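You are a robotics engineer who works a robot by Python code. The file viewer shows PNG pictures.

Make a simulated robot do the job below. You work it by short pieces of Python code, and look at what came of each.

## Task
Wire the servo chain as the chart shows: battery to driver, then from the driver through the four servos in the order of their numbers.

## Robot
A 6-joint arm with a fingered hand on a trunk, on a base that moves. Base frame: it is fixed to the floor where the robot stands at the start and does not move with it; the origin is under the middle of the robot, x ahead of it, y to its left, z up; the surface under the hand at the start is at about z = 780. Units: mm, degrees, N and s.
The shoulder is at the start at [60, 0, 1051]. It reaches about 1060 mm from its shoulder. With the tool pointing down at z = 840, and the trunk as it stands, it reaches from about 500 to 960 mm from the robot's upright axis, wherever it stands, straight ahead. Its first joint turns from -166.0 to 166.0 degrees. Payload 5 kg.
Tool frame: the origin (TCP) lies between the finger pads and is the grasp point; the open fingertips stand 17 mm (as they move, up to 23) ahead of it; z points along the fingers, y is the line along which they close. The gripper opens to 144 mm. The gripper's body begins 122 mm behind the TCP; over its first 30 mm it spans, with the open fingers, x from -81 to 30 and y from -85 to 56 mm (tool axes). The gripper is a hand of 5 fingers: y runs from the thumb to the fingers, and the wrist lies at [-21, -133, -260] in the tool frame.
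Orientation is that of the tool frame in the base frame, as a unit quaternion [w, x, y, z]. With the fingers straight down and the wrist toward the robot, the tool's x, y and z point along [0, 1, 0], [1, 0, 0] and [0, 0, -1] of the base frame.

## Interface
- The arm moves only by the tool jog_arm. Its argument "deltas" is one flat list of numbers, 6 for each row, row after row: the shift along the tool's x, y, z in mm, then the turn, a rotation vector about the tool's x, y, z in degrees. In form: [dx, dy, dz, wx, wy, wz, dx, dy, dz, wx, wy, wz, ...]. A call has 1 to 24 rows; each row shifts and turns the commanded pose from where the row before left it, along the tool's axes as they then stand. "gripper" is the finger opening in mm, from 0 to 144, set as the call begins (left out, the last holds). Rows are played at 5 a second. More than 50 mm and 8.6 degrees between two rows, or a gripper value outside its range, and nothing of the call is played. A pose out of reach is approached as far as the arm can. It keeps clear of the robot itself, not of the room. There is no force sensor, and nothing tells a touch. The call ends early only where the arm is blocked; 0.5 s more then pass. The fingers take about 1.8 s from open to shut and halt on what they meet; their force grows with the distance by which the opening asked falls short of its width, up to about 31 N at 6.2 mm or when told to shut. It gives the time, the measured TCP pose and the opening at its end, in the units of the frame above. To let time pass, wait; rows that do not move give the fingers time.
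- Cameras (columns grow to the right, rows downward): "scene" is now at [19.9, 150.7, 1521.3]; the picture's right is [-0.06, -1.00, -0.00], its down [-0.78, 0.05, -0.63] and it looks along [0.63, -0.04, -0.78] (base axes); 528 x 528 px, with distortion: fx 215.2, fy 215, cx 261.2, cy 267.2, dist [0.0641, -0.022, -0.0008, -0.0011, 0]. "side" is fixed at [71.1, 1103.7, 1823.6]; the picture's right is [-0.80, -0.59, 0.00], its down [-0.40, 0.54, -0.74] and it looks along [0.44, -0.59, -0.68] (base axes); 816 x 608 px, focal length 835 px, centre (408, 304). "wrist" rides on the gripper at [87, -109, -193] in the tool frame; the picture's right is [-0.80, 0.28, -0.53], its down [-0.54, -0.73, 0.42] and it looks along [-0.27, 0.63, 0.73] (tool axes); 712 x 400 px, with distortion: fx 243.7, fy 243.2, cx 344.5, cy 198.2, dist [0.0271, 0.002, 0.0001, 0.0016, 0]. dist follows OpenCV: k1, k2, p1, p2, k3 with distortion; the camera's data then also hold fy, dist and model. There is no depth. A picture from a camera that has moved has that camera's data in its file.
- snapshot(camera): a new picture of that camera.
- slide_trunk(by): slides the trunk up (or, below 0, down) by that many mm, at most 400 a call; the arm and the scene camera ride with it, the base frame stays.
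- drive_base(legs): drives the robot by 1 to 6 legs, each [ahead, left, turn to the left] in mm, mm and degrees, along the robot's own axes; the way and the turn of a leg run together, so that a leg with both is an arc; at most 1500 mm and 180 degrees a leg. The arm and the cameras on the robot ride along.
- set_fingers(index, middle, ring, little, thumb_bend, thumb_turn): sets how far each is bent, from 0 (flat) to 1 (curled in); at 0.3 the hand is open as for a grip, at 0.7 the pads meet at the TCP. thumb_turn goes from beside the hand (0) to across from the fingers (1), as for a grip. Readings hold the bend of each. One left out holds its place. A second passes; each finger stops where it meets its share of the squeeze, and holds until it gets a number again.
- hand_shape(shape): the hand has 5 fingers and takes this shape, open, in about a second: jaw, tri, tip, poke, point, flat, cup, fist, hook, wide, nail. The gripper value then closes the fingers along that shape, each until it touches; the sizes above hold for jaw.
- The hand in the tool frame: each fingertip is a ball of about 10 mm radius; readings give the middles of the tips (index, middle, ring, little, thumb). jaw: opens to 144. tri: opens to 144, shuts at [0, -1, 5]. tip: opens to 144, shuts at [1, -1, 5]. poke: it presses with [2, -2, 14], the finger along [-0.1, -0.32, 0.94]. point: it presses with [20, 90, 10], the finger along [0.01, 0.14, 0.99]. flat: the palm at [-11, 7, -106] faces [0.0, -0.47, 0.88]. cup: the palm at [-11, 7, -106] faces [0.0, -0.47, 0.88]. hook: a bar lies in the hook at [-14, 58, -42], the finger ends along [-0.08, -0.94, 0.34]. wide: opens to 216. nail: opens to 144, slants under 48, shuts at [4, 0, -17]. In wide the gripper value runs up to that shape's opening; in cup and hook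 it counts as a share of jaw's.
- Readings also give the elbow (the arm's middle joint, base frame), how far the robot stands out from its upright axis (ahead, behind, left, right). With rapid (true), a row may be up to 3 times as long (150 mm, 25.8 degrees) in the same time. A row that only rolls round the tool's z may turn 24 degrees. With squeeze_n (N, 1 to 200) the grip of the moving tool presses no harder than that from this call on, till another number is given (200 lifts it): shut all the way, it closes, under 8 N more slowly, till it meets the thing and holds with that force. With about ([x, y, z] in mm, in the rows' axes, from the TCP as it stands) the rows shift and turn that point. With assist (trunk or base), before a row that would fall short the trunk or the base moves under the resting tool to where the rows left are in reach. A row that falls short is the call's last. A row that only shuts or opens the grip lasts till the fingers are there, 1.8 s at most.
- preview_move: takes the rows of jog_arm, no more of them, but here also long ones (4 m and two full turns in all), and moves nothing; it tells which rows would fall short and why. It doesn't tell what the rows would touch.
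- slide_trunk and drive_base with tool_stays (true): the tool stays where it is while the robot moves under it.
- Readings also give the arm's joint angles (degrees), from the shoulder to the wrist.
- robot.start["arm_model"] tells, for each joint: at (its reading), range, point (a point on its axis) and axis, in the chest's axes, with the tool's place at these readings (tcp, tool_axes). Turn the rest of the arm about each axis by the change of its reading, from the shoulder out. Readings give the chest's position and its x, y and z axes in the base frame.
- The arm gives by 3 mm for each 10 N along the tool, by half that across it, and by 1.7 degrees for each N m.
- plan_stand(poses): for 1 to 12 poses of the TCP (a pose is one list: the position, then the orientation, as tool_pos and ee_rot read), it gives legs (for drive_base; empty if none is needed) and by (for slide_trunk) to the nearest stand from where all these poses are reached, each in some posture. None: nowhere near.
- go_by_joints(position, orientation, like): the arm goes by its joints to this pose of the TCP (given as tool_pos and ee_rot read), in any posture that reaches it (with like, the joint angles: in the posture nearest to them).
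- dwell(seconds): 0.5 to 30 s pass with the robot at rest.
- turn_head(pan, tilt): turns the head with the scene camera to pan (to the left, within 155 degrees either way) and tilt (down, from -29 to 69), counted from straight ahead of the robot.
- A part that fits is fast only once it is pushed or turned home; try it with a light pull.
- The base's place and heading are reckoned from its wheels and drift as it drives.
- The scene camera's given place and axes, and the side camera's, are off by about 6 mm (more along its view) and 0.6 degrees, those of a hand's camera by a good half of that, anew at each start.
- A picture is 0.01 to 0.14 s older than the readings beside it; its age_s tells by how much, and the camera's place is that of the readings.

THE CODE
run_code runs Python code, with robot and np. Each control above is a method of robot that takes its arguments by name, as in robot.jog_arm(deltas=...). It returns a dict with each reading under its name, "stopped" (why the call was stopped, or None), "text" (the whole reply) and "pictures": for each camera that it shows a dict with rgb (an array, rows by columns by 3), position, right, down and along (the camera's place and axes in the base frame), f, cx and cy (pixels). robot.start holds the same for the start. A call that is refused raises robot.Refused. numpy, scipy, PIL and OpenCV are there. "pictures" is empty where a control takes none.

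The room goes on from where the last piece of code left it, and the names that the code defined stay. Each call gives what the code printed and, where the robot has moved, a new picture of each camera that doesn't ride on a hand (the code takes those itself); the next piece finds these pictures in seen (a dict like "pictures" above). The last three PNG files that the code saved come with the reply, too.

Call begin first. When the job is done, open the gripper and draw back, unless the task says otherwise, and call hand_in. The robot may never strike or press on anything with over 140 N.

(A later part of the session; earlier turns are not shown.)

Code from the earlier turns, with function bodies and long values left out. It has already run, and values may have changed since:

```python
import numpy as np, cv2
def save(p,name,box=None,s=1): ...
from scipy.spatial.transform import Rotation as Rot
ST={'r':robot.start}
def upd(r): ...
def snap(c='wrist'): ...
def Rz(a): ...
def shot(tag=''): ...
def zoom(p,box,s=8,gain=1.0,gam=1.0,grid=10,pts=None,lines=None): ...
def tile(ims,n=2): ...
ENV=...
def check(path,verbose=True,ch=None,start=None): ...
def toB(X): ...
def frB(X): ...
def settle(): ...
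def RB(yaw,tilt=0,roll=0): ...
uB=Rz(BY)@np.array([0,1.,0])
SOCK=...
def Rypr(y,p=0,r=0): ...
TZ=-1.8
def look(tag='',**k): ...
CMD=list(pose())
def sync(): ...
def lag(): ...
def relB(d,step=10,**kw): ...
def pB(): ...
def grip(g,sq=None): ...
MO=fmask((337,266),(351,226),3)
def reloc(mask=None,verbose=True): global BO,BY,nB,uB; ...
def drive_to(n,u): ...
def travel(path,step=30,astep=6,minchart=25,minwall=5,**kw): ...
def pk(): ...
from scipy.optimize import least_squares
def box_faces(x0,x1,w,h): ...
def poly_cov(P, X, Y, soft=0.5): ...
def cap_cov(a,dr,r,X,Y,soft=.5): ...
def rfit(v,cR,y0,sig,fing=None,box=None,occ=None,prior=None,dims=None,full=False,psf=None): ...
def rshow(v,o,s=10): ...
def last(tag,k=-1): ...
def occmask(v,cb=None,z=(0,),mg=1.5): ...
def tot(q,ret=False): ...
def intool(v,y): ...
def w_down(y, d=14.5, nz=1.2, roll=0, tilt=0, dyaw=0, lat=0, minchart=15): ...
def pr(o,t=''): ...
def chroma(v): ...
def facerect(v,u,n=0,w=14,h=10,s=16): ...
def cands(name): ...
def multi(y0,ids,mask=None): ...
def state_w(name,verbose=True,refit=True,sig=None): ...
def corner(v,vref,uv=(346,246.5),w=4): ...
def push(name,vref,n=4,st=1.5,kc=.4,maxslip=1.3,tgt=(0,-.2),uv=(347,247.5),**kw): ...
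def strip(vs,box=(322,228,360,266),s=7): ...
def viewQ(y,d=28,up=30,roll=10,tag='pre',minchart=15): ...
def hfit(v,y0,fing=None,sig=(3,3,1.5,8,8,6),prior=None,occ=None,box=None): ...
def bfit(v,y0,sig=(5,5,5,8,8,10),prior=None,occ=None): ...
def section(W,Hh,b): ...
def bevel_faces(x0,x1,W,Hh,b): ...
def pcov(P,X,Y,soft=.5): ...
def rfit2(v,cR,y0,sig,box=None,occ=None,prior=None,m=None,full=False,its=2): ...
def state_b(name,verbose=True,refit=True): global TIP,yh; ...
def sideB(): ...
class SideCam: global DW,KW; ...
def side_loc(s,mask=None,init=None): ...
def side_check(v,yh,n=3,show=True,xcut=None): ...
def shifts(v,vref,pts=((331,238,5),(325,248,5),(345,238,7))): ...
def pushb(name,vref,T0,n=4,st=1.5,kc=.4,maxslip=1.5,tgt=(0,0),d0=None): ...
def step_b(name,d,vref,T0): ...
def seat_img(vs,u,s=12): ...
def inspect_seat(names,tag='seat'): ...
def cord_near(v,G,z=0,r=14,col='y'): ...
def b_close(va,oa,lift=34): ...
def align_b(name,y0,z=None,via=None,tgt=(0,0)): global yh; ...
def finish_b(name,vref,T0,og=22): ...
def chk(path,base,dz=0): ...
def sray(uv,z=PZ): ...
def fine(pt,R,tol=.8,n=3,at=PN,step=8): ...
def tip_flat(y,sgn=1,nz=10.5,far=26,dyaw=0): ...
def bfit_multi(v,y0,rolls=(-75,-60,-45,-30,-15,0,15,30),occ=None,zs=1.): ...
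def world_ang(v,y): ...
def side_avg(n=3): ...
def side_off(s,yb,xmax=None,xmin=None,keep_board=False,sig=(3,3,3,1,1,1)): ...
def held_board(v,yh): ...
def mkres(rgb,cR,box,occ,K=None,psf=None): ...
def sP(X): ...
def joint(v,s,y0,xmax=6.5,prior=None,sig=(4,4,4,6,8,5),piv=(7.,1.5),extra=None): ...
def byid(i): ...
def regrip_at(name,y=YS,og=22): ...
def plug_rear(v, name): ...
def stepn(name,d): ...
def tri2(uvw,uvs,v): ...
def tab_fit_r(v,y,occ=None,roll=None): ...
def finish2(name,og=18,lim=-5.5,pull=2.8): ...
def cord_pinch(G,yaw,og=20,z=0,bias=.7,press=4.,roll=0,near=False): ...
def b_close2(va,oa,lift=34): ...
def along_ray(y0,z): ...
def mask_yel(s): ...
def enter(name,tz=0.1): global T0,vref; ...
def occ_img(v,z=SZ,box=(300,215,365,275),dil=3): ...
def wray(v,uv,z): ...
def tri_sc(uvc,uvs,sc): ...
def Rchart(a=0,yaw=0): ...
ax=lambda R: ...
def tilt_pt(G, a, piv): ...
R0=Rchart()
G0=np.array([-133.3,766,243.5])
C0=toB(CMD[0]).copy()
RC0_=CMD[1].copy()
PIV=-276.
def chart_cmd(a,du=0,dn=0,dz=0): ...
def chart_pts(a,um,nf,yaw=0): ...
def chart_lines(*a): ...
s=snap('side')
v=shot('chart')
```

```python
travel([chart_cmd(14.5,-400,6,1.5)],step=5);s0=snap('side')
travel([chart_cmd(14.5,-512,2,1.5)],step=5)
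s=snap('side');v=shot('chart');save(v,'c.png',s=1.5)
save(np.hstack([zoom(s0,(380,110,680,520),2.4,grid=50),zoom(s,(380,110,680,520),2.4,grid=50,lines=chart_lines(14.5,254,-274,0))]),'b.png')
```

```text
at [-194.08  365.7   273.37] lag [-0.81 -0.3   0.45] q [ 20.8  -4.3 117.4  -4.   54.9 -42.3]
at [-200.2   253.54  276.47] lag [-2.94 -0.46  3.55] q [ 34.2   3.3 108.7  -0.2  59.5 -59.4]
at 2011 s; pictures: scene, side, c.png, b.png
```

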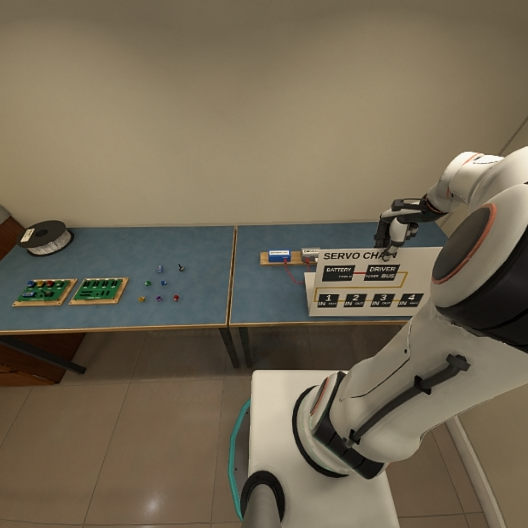

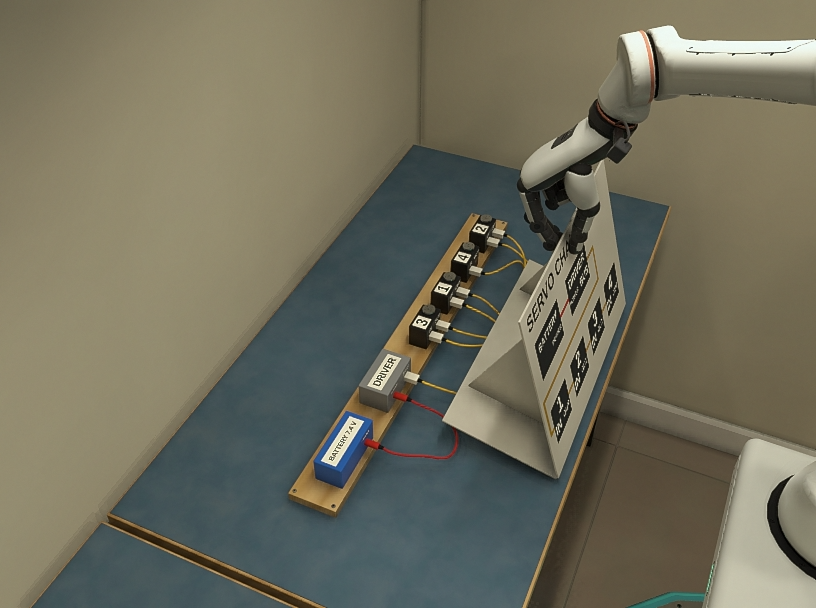

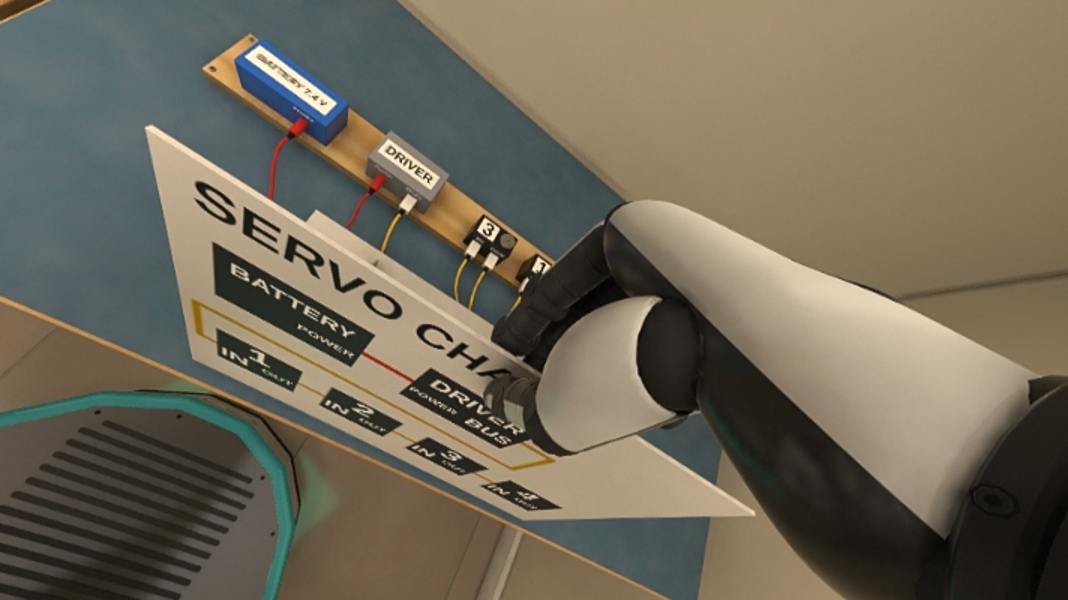

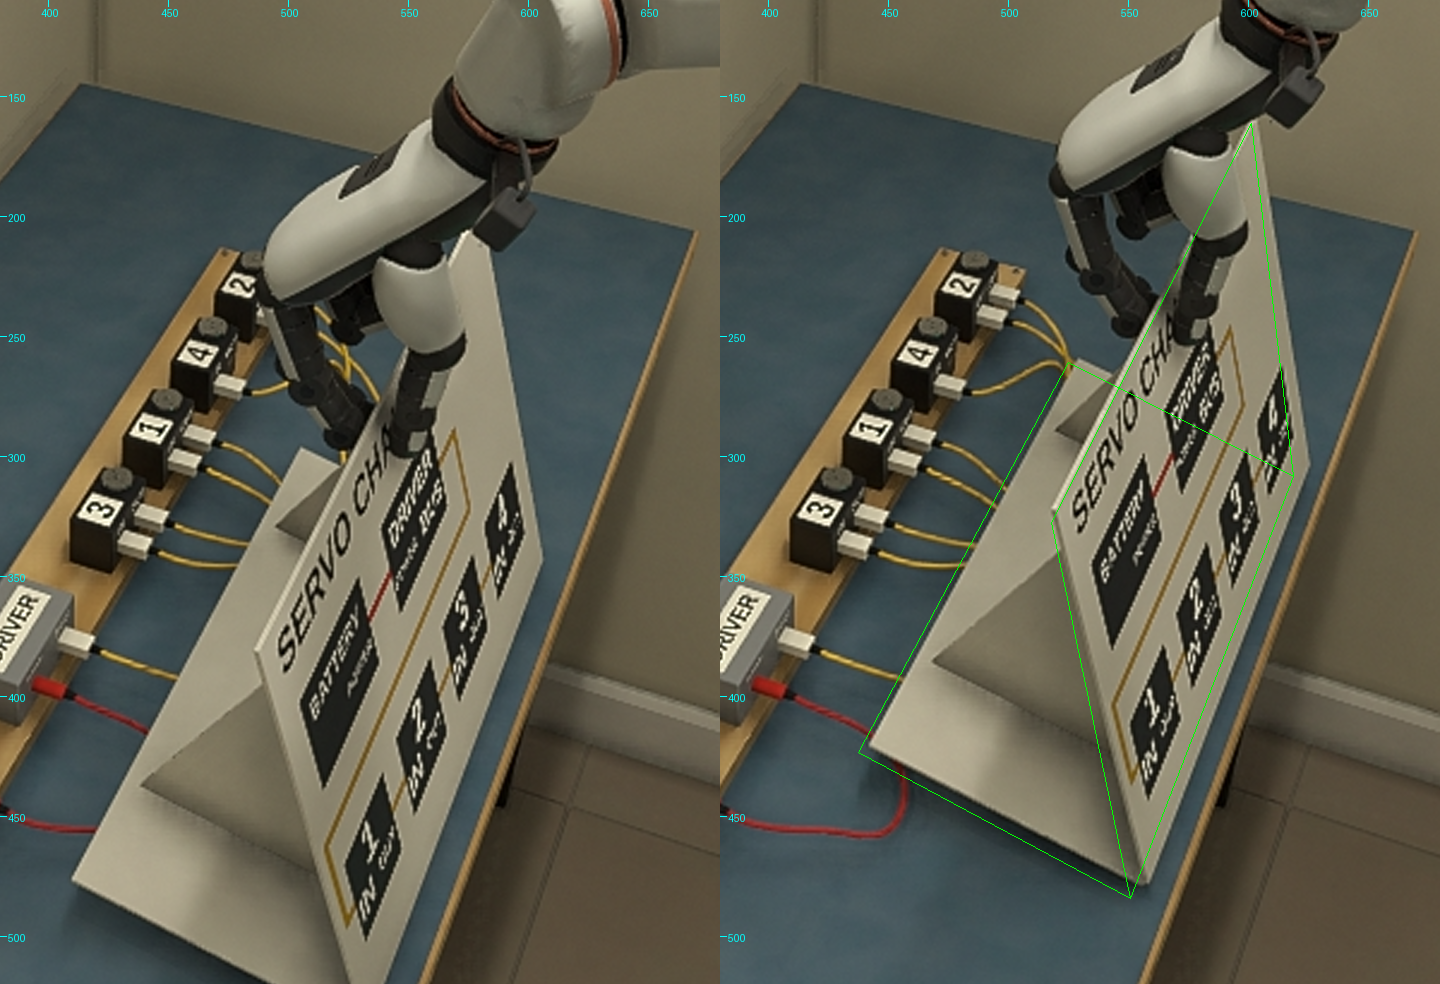

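```python
CM=np.array([[0,211,0],[0,-211,0],[191,211,3],[191,-211,3],[153,211,264.6],[153,-211,264.6]],float)  # FL FR BL BR TL TR
def chart_fit(px,x0=(-276,255,0,0,-10,0),zs=50):
    idx=[i for i,p in enumerate(px) if p is not None];U=np.array([px[i] for i in idx],float)
    f=lambda x:np.r_[(np.array([sP(x[:3]+Rypr(*x[3:])@CM[i]) for i in idx])-U).ravel(),(x[2]-TZ)/zs]
    o=least_squares(f,np.array(x0,float));x=o.x;print('front mid',np.round(x[:3],1),'ypr',np.round(x[3:],1),'res',np.round(abs(o.fun).max(),1));return x
xo=chart_fit([(533,473),(618,306),(420,427),None,(449,315),(558,164)],zs=.5)
xn=chart_fit([(557.5,477.5),(625.5,303.5),(442.5,420.5),(529.5,259),(518.5,322),(601.5,160)])
print([np.round(xn[:3]+Rypr(*xn[3:])@c) for c in CM])
```

```text
front mid [-258.7  249.3   -1.9] ypr [-3.7  0.2  0.1] res 1.7
front mid [-280.4  238.4   -4. ] ypr [ -0.1 -12.5  -0.2] res 1.7
[array([-280.,  449.,   -5.]), array([-281.,   27.,   -3.]), array([-94., 449.,  40.]), array([-95.,  27.,  41.]), array([-188.,  450.,  287.]), array([-189.,   28.,  288.])]
at 2011 s; pictures: none, as the robot has not moved
```

```python
travel([chart_cmd(14.5,-506,2,-1.5)],step=3)
ims=[]
for a in (10,7,5):
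    travel([chart_cmd(a,-506,2,-1.5)],step=3,astep=.7);s=snap('side');ims.append(zoom(s,(390,200,650,500),2.5,grid=50))
save(tile(ims,3),'b.png');v=shot('chart');save(v,'c.png',s=1.5)
```

```text
at [-199.6   259.14  272.87] lag [-2.34 -0.86  2.95] q [ 33.6   2.9 109.6  -0.2  58.8 -58.6]
at [-177.36  258.82  265.17] lag [-1.3  -1.18  2.12] q [ 30.9   8.8 103.1  -5.6  63.1 -54.9]
at [-163.26  257.8   259.67] lag [-1.   -2.2   2.11] q [ 29.   13.   98.5  -9.7  66.1 -52.2]
at [-154.21  257.99  257.27] lag [-0.99 -2.01  3.77] q [ 27.9  15.7  95.2 -12.1  68.7 -51.1]
at 2019 s; pictures: scene, side, b.png, c.png
```

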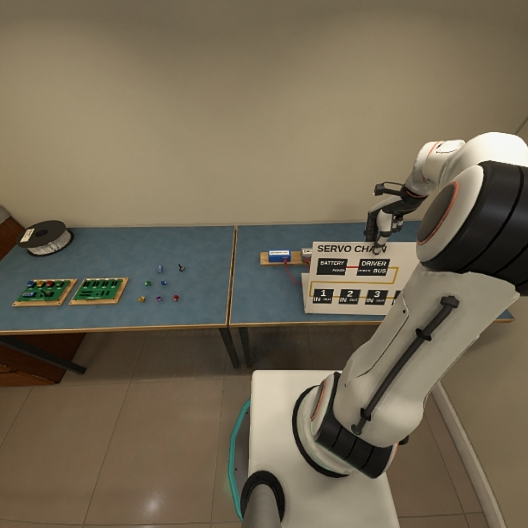

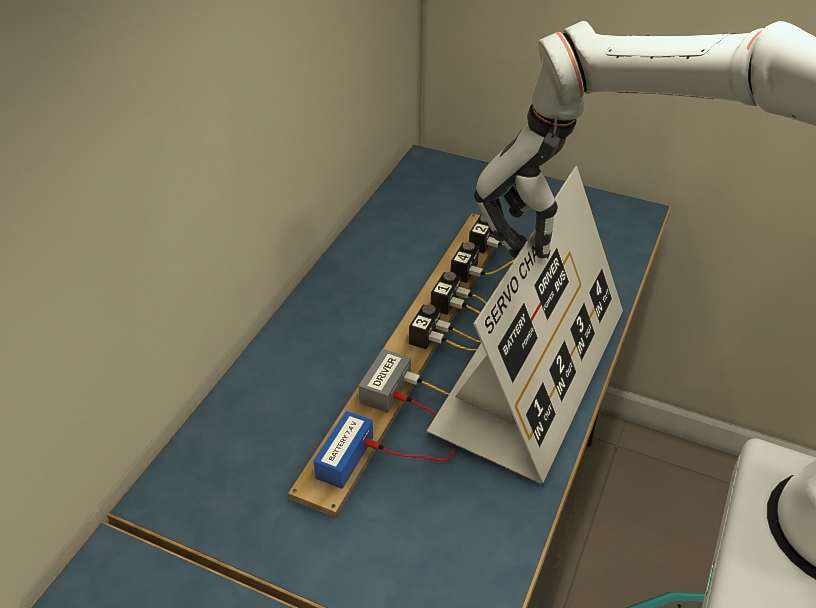

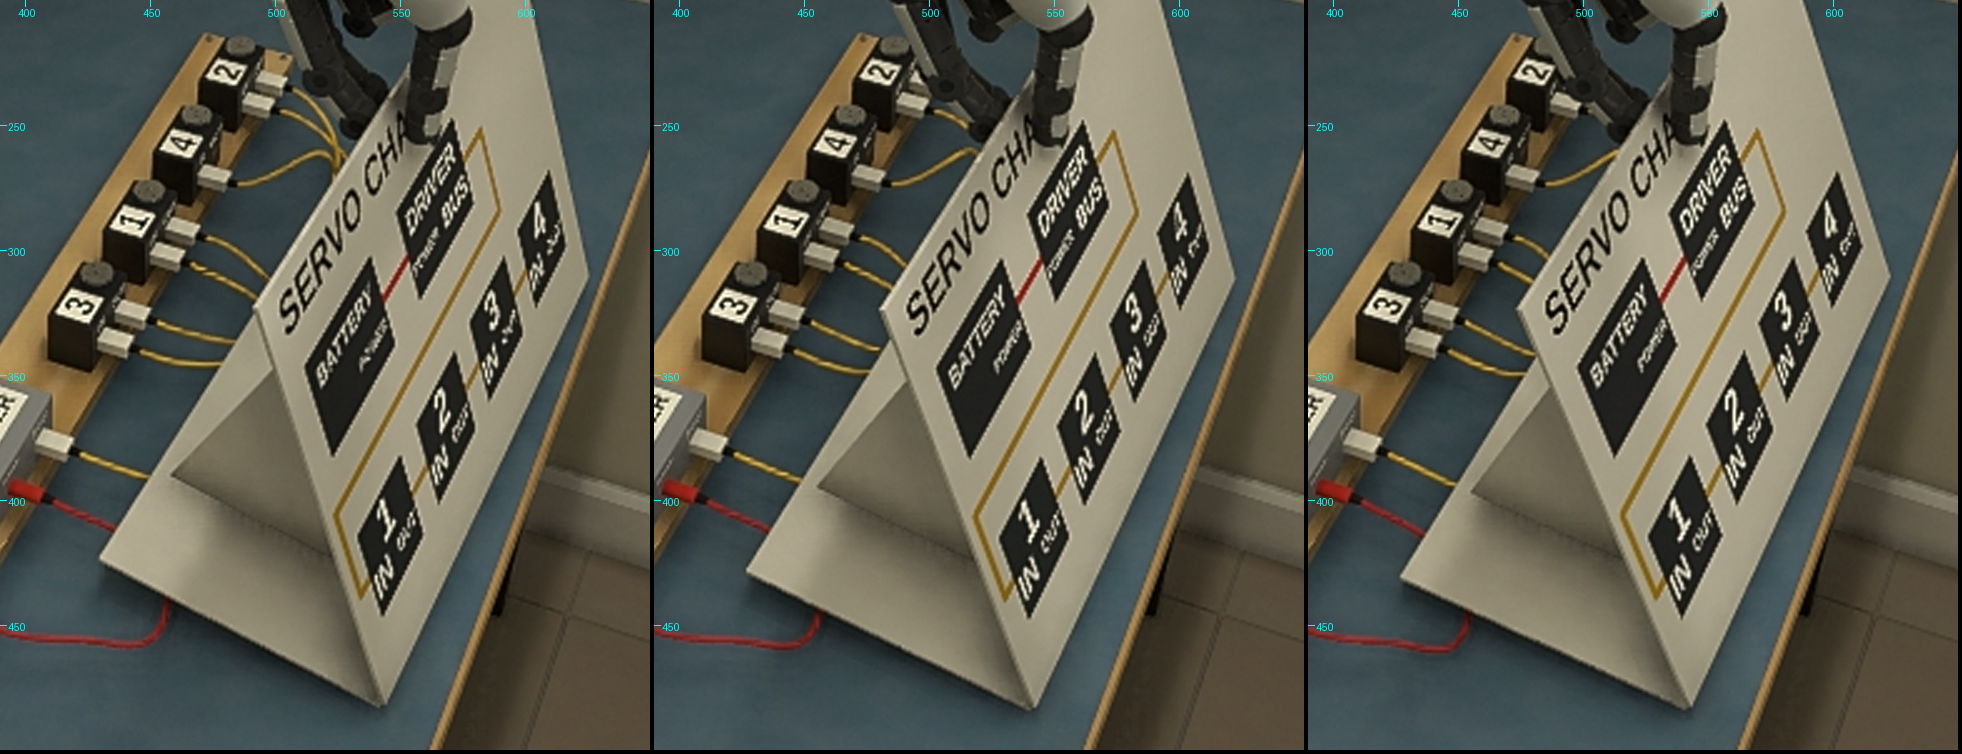

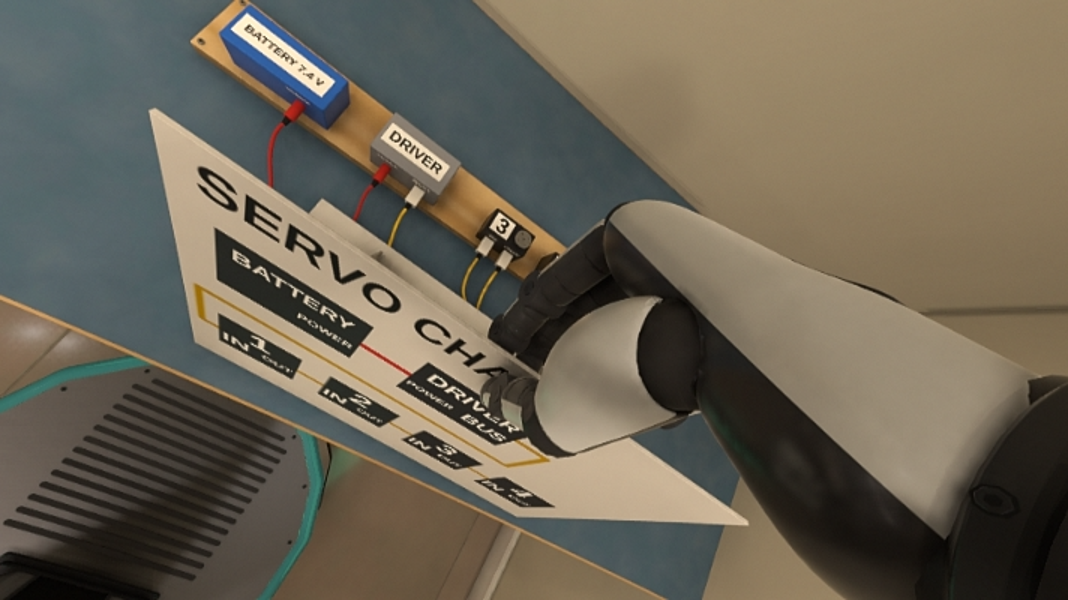

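```python
relB([0,0,1.5],step=2);settle()
grip(10);grip(22);grip(50);robot.dwell(seconds=1);s0=snap('side')
R=CMD[1];p=toB(CMD[0]);travel([(p-ax(R)*40,R),(p-ax(R)*110,R)],step=8)
travel([((-60,150,400),RB(0,0,20))],step=20,astep=4)
robot.dwell(seconds=2);s=side_avg(3)
save(np.hstack([zoom(x,(390,140,650,500),3,grid=20) for x in (s0,s)]),'b.png')
```

```text
at [-108.42  258.69  359.37] lag [-1.69 -1.31  4.67] q [ 25.7  20.3  74.6 -20.5  88.5 -53.9]
at [-62.71 148.7  403.47] lag [-2.71 -1.3   3.47] q [ 33.6  38.1  41.8 -23.1 104.2 -67.3]
at 2033 s; pictures: scene, side, b.png
```

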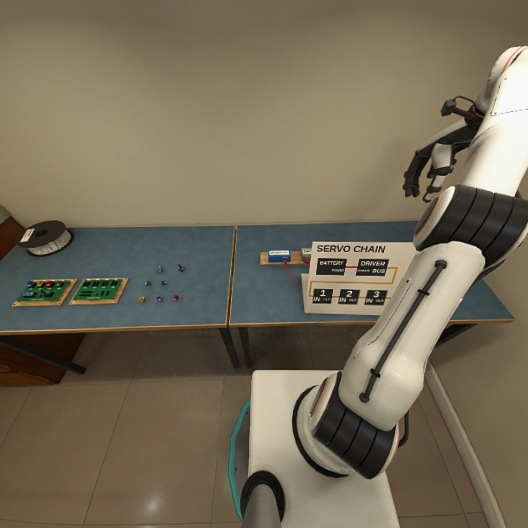

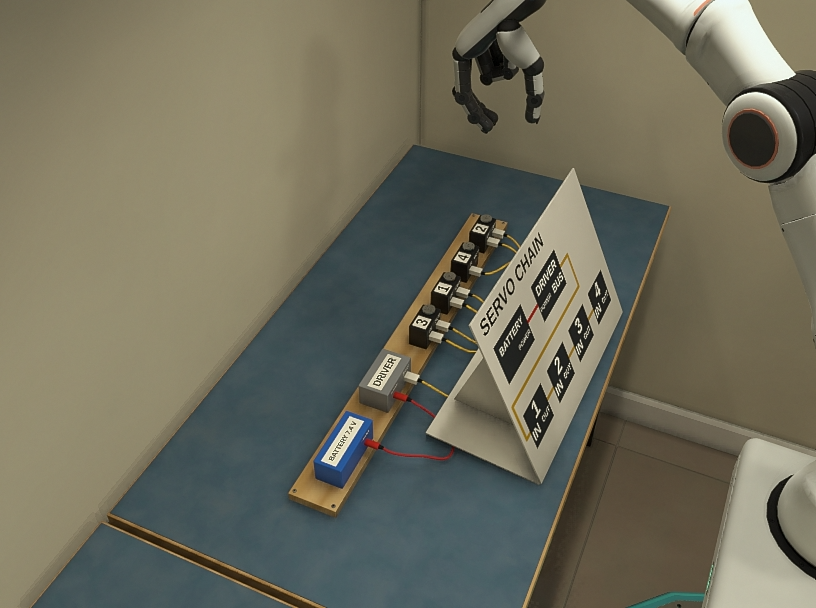

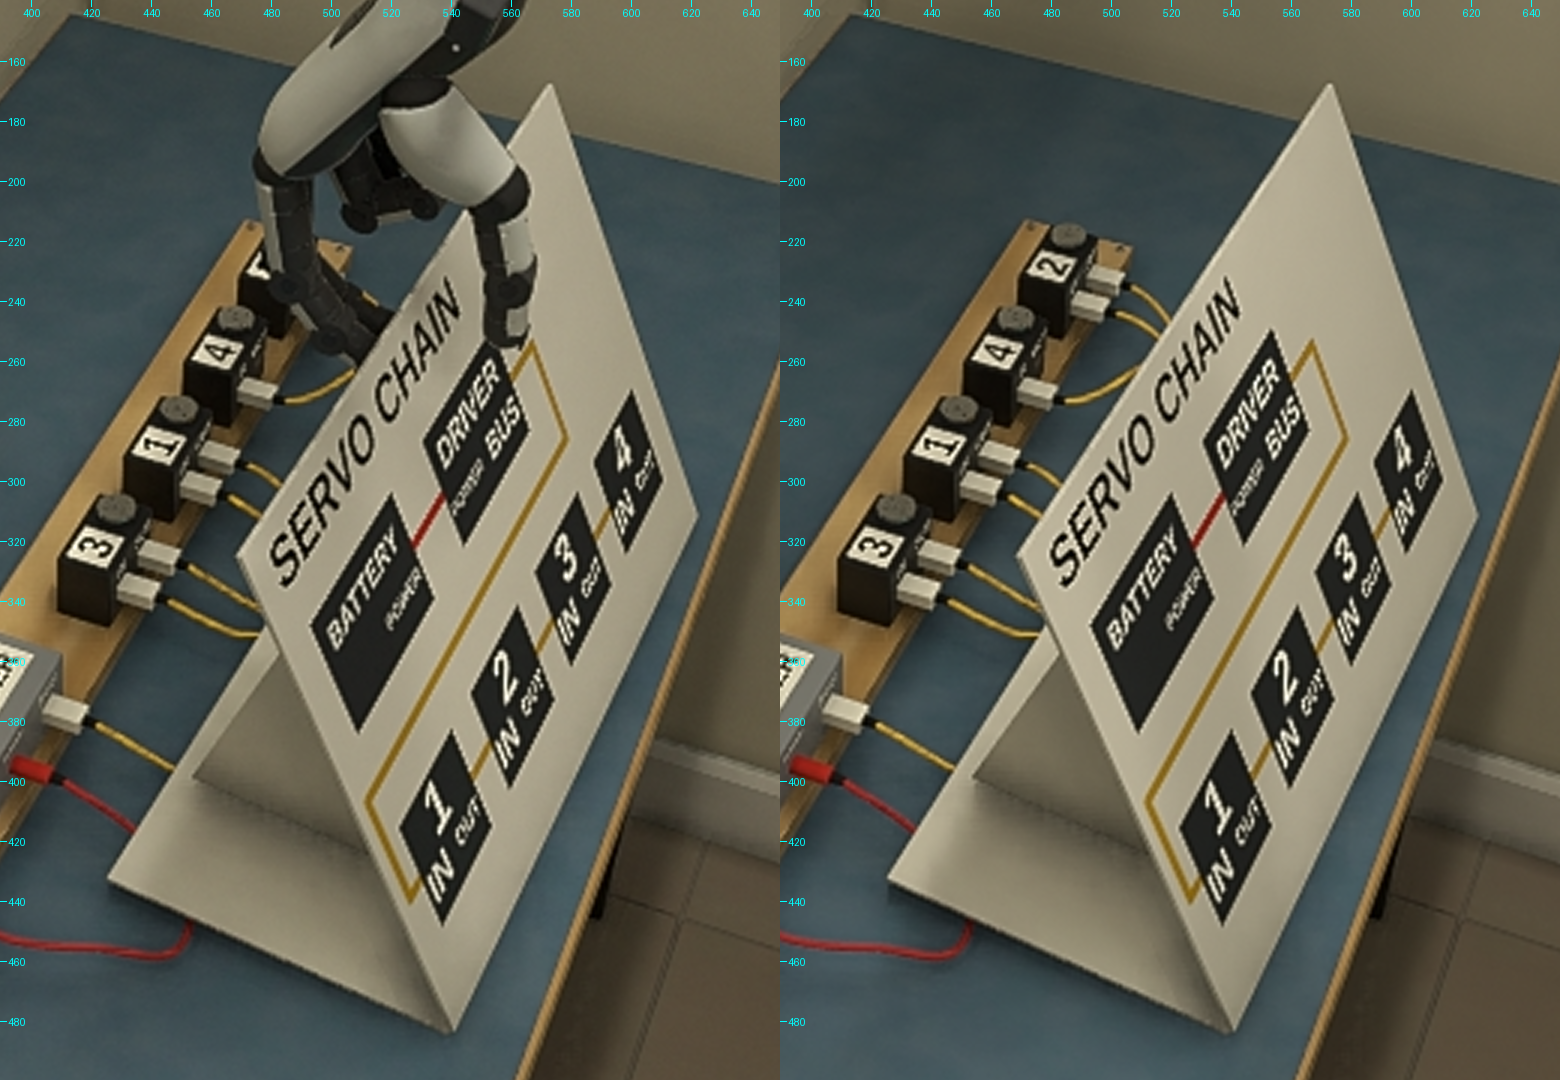

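```python
xn=chart_fit([(541,483.5),(622.5,311.5),(425.5,432),None,(468.5,324),(573,167.5)],zs=.5)
for nm,c in [('front mid',[0,0,0]),('foot centre',[95,0,0]),('approx COM',[85,0,85]),('card centre',[76,0,132]),('top mid',[153,0,264])]:
    d=(xn[:3]+Rypr(*xn[3:])@c)-(xo[:3]+Rypr(*xo[3:])@c);print(nm,np.round(d),round(np.linalg.norm(d)))
P=[xn[:3]+Rypr(*xn[3:])@c for c in CM]
ENV['chart']=[frB(P[1]),frB(P[0])-frB(P[1]),frB(P[5])-frB(P[1])]
R=RB(0,0,24)
o=check([(frB(p),R) for p in [(30,150,380),(30,-10,140),(30,190,140),(30,380,140)]])
```

```text
front mid [-272.   261.6   -1.9] ypr [-3.  -3.7  0. ] res 1.7
front mid [-13.  12.   0.] 18
foot centre [-13.  13.   6.] 20
approx COM [-19.  14.   6.] 24
card centre [-22.  14.   5.] 27
top mid [-31.  15.  10.] 36
[ 705.23  138.94 1160.13] q [ 28.64  58.02  11.76 -30.4  112.77 -65.3 ] ikerr 27.8 dq 18 {'chart': (162, 1), 'wallR': (465, 10), 'wallB': (187, 11)}
[739.16 -17.42 920.13] q [ 38.18  76.53  11.77 -16.47  85.92 -65.41] ikerr 39.3 dq 3 {'chart': (92, 37), 'wallR': (327, 10), 'wallB': (185, 11)}
[696.74 178.03 920.13] q [ 25.79  55.68  48.86 -14.6   75.37 -50.44] ikerr 29.3 dq 21 {'chart': (94, 37), 'wallR': (350, 10), 'wallB': (166, 11)}
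[656.44 363.7  920.13] q [ 10.86  42.31  72.02 -13.35  61.96 -30.54] ikerr 0.0 dq 5 {'chart': (122, 7), 'wallR': (533, 10), 'wallB': (166, 11)}
at 2033 s; pictures: none, as the robot has not moved
```

```python
R=RB(0,0,22)
travel([((-20,330,400),R),((30,380,330),R),((32,385,130),R)],step=20,astep=4,minchart=40)
v1=look('final',mask=MO,verbose=True)
travel([((30,380,330),R),((-40,380,400),R)],step=25,minchart=40)
drive_to(-690,260)
travel([((20,140,350),R),((30,135,130),R)],step=20,astep=4,minchart=40)
v2=reloc()
travel([((30,-60,130),R)],step=20,astep=4,minchart=40)
v3=look('final',mask=MO,verbose=True)
pairs=[(v1,'BAT'),(v1,'DPOW'),(v1,'BUS'),(v2,'3IN'),(v2,'3OUT'),(v2,'1IN'),(v2,'1OUT'),(v3,'4IN'),(v3,'2IN'),(v3,'2OUT')]
print([(n,float(round(plug_rear(x,n),1))) for x,n in pairs])
save(tile([seat_img([x],SOCK[n],11) for x,n in pairs],5),'b.png');save(tile([x['rgb'] for x in (v1,v2,v3)],2),'c.png')
```

```text
at [ 31.61 386.2  132.57] lag [-0.39  1.2   2.57] q [ 10.5  40.7  75.8 -11.3  56.8 -29.3]
loc 736 med 0.33 [-0.46, 0.39, -0.95, 0.01, 0.08, 0.05] tcp [29.66, 386.24, 130.66]
at [-38.26 379.26 402.87] lag [ 1.74 -0.74  2.87] q [ 12.5  22.3  65.9 -23.9  91.9 -41.6]
base [-690.79  252.47  329.97] tool [-40.79 132.28 401.87]
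at [ 30.05 135.73 129.07] lag [ 0.05  0.73 -0.93] q [ 10.8  41.4  75.  -11.1  57.1 -29.7]
loc 642 med 0.23 [0.63, 1.39, -0.08, -0.03, 0.09, -0.09] tcp [29.84, 136.44, 129.35]
board [708.08 -15.26 780.13] 12.34 base at [-690.06  254.86  329.97]
at [ 28.88 -61.84 132.17] lag [-1.12 -1.84  2.17] q [ 26.4  54.6  51.8 -11.6  70.9 -50.6]
loc 588 med 0.31 [0.92, 0.59, -1.38, -0.03, 0.02, 0.02] tcp [29.03, -61.53, 130.2]
[('BAT', -23.5), ('DPOW', -23.5), ('BUS', -23.0), ('3IN', -23.2), ('3OUT', -23.1), ('1IN', -23.1), ('1OUT', -23.3), ('4IN', -23.2), ('2IN', -23.2), ('2OUT', -23.2)]
at 2055 s; pictures: scene, side, b.png, c.png
```

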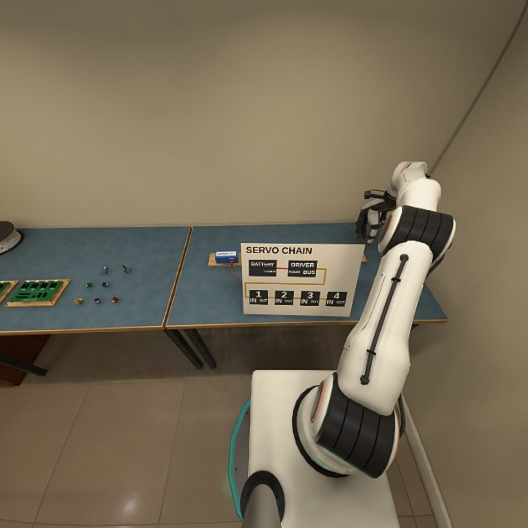

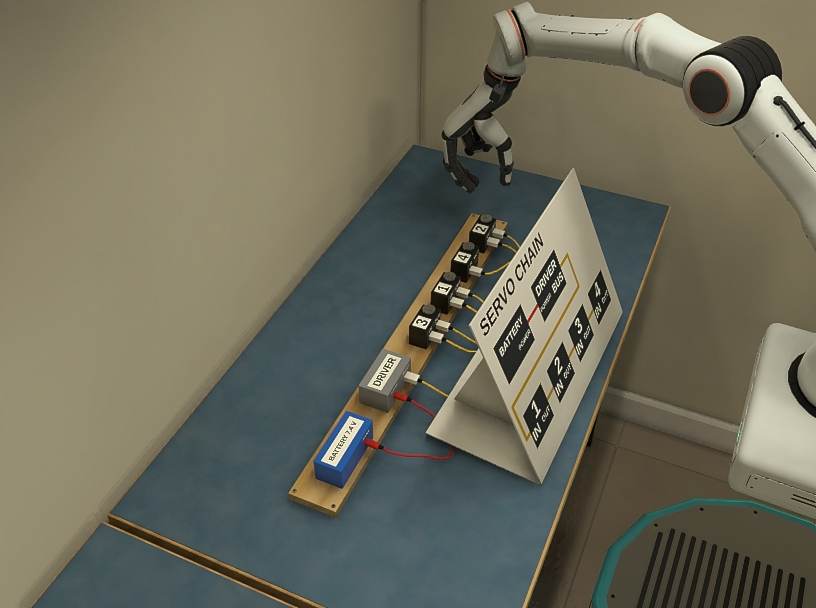

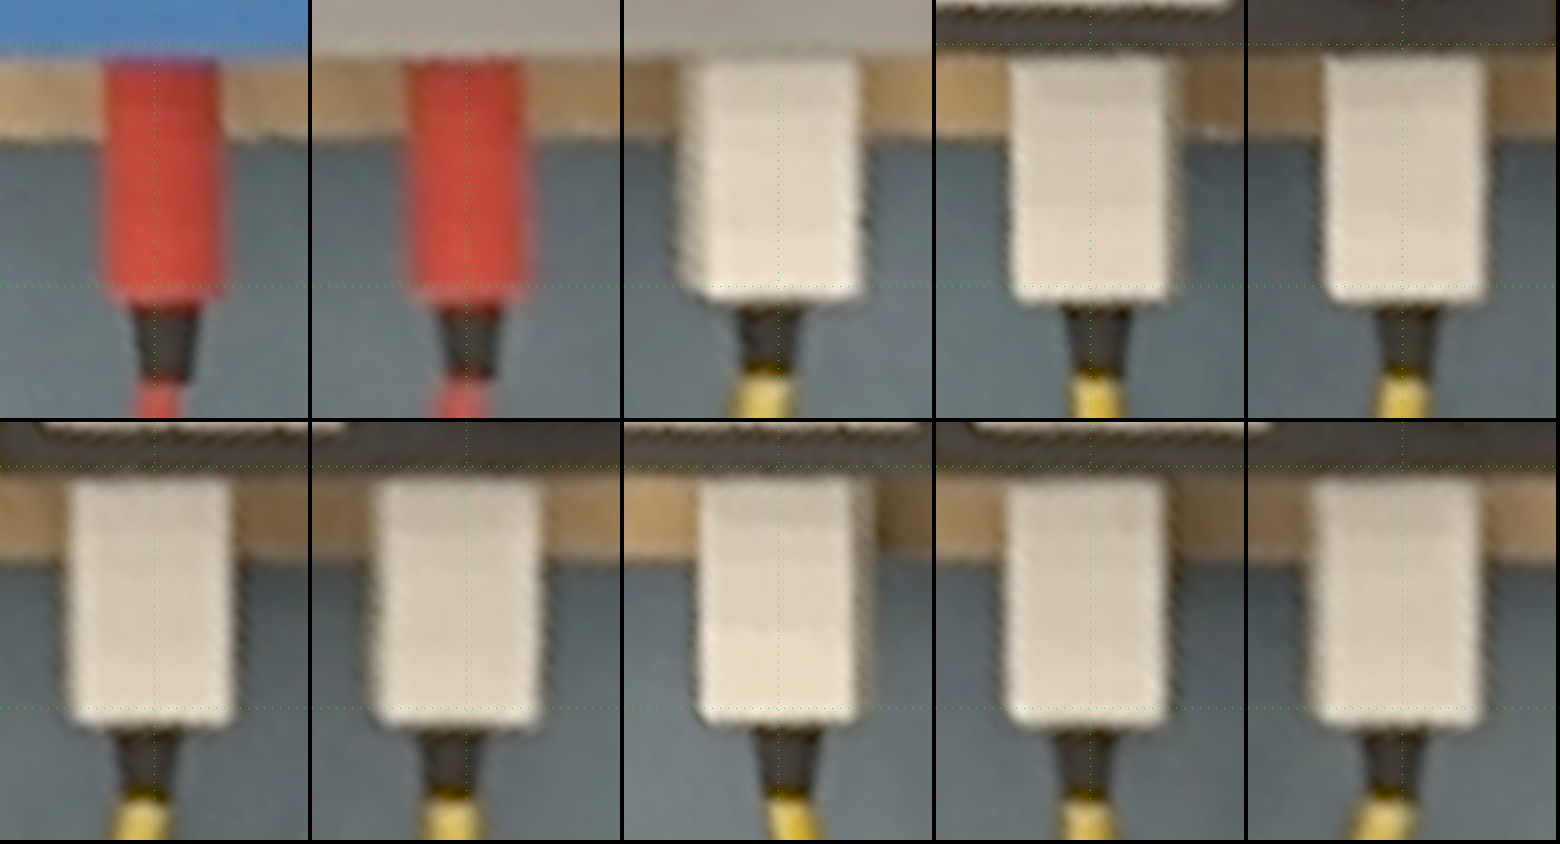

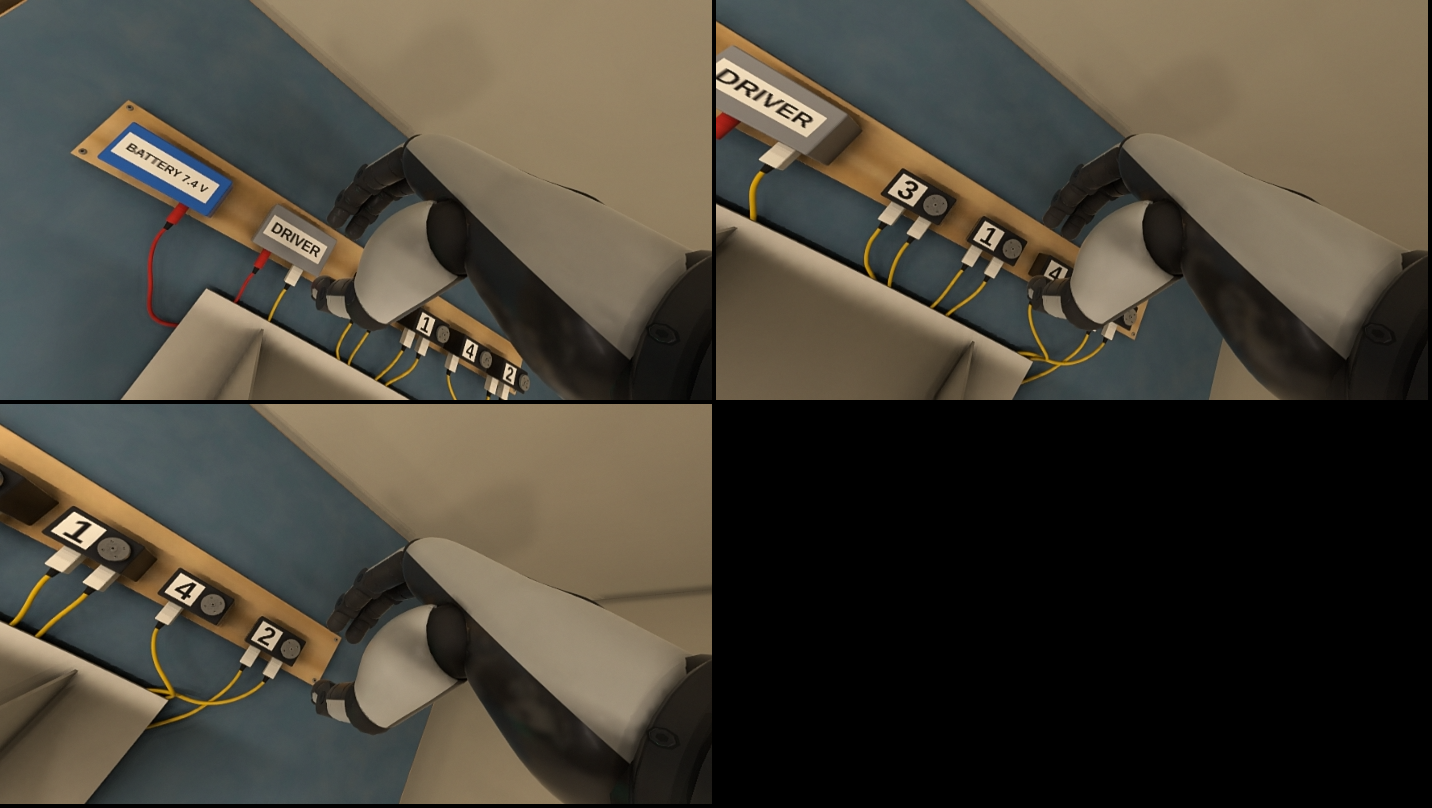

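```python
old=byid(353);print('earlier',[(n,float(round(plug_rear(old,n),1))) for n in ('BAT','DPOW','BUS')])
s0=side_avg(3)
R=RB(0,0,15)
travel([((0,-40,330),R),((-60,60,430),R),((-200,200,450),R)],step=25,astep=4,minchart=40)
upd(robot.hand_shape(shape='jaw'));settle();sync();grip(120)
drive_to(-800,260)
upd(robot.dwell(seconds=20));s=side_avg(3)
box=(340,160,640,500);d=abs(s['rgb'].astype(float)-s0['rgb'].astype(float)).mean(2)
save(np.hstack([zoom(s,box,2.6,grid=0),zoom(np.repeat(np.clip(d*4,0,255)[...,None],3,2).astype(np.uint8),box,2.6,grid=0)]),'b.png')
save(np.hstack([seat_img([x],SOCK[n],11) for n in ('BAT','DPOW') for x in (old,v1)]),'c.png');print(pB(),ST['r']['finger_gap'])
```

```text
earlier [('BAT', -22.9), ('DPOW', -23.2), ('BUS', -22.8)]
at [-200.12  199.31  451.37] lag [-0.12 -0.69  1.37] q [ 10.2 -11.6  99.6 -19.3  83.3 -36.3]
base [-804.4   260.93  329.57] tool [-313.87  204.33  451.27]
[-313.87  204.33  451.27] 118.2
at 2086 s; pictures: scene, side, b.png, c.png
```

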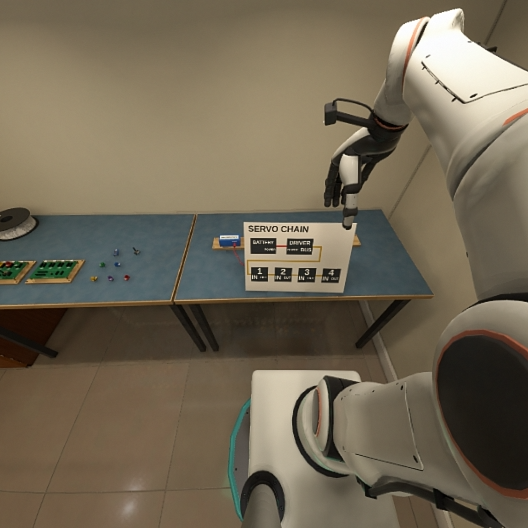

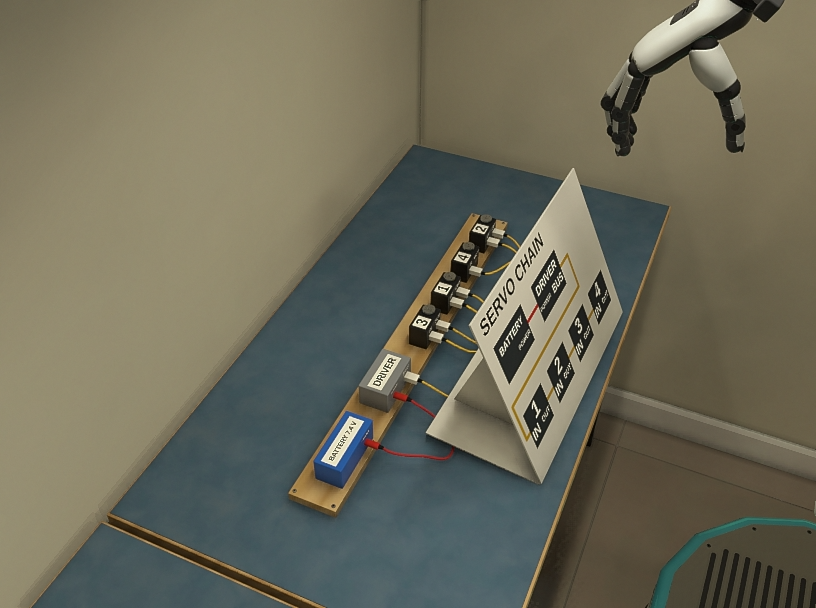

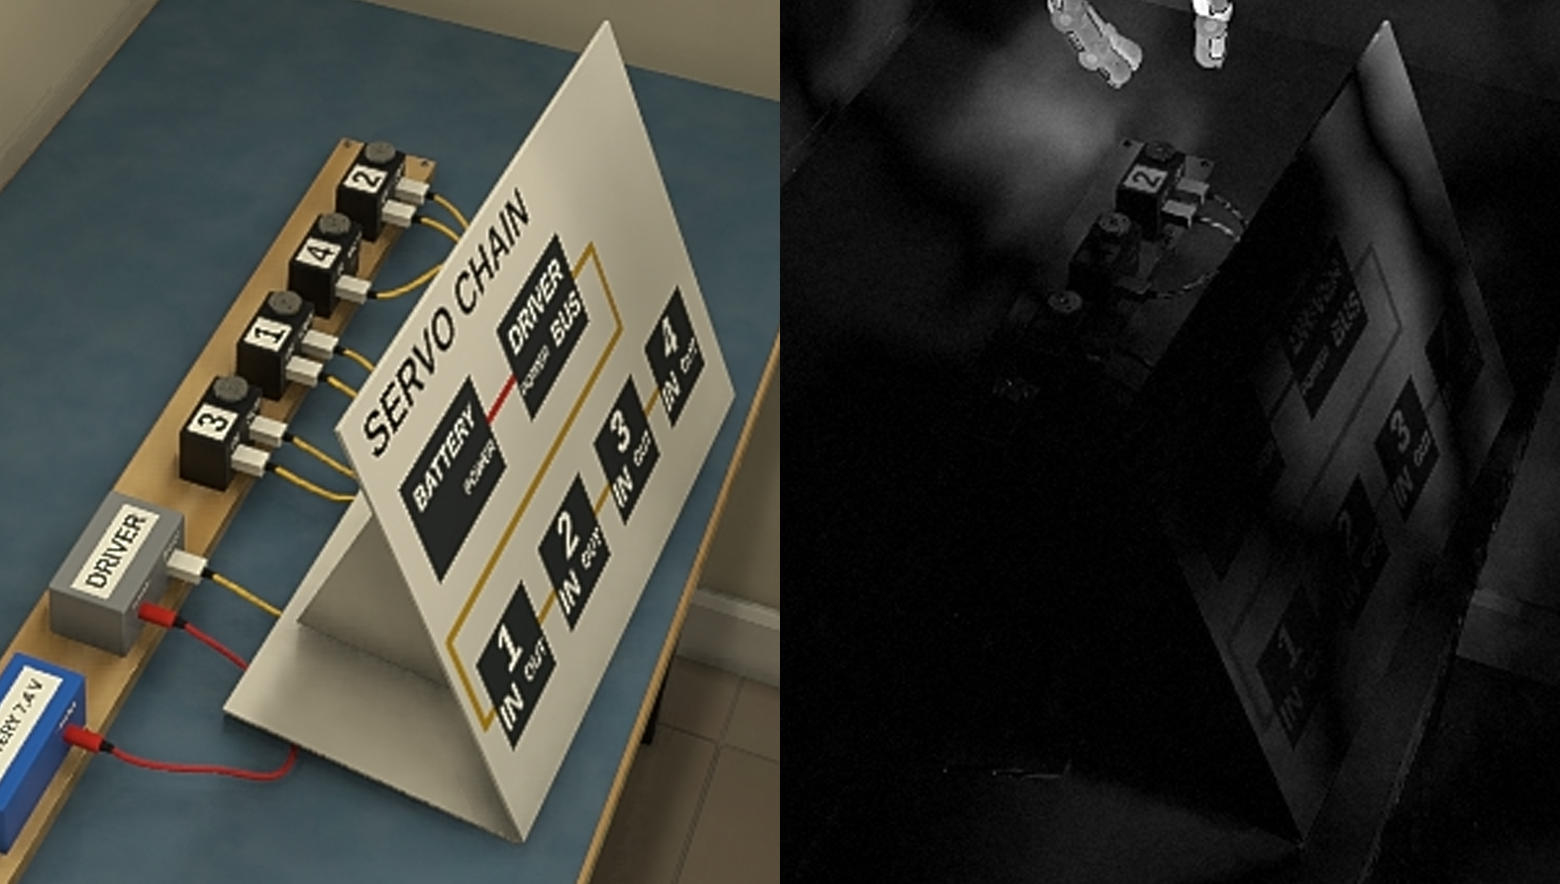

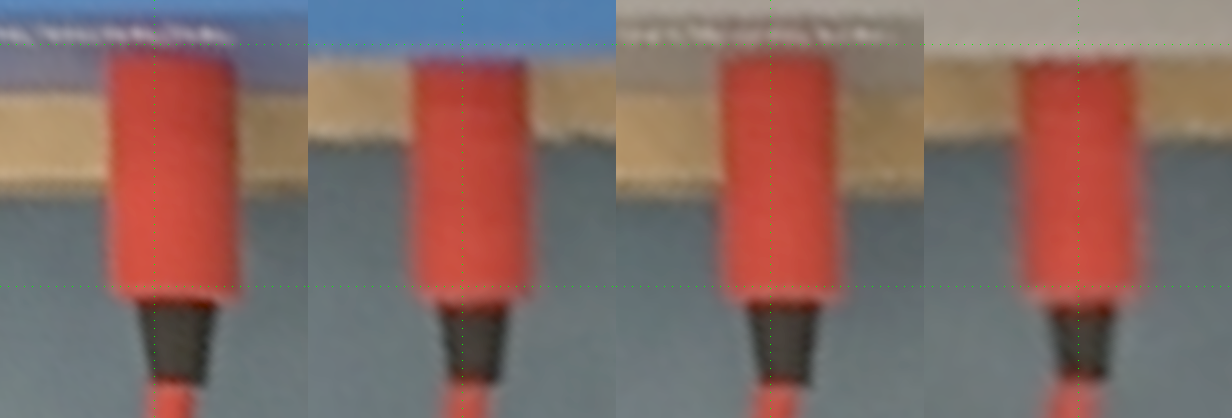

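```python
from PIL import Image
for c in ["side","scene"]:
    r=robot.snapshot(camera=c)
    im=Image.fromarray(r["pictures"][c]["rgb"])
    im=im.resize((im.width*2,im.height*2),Image.LANCZOS)
    im.save(f"/tmp/final_{c}.png")
print(r["text"][:1200])
```

```text
taken
at 2086 s; pictures: final_side.png, final_scene.png
```

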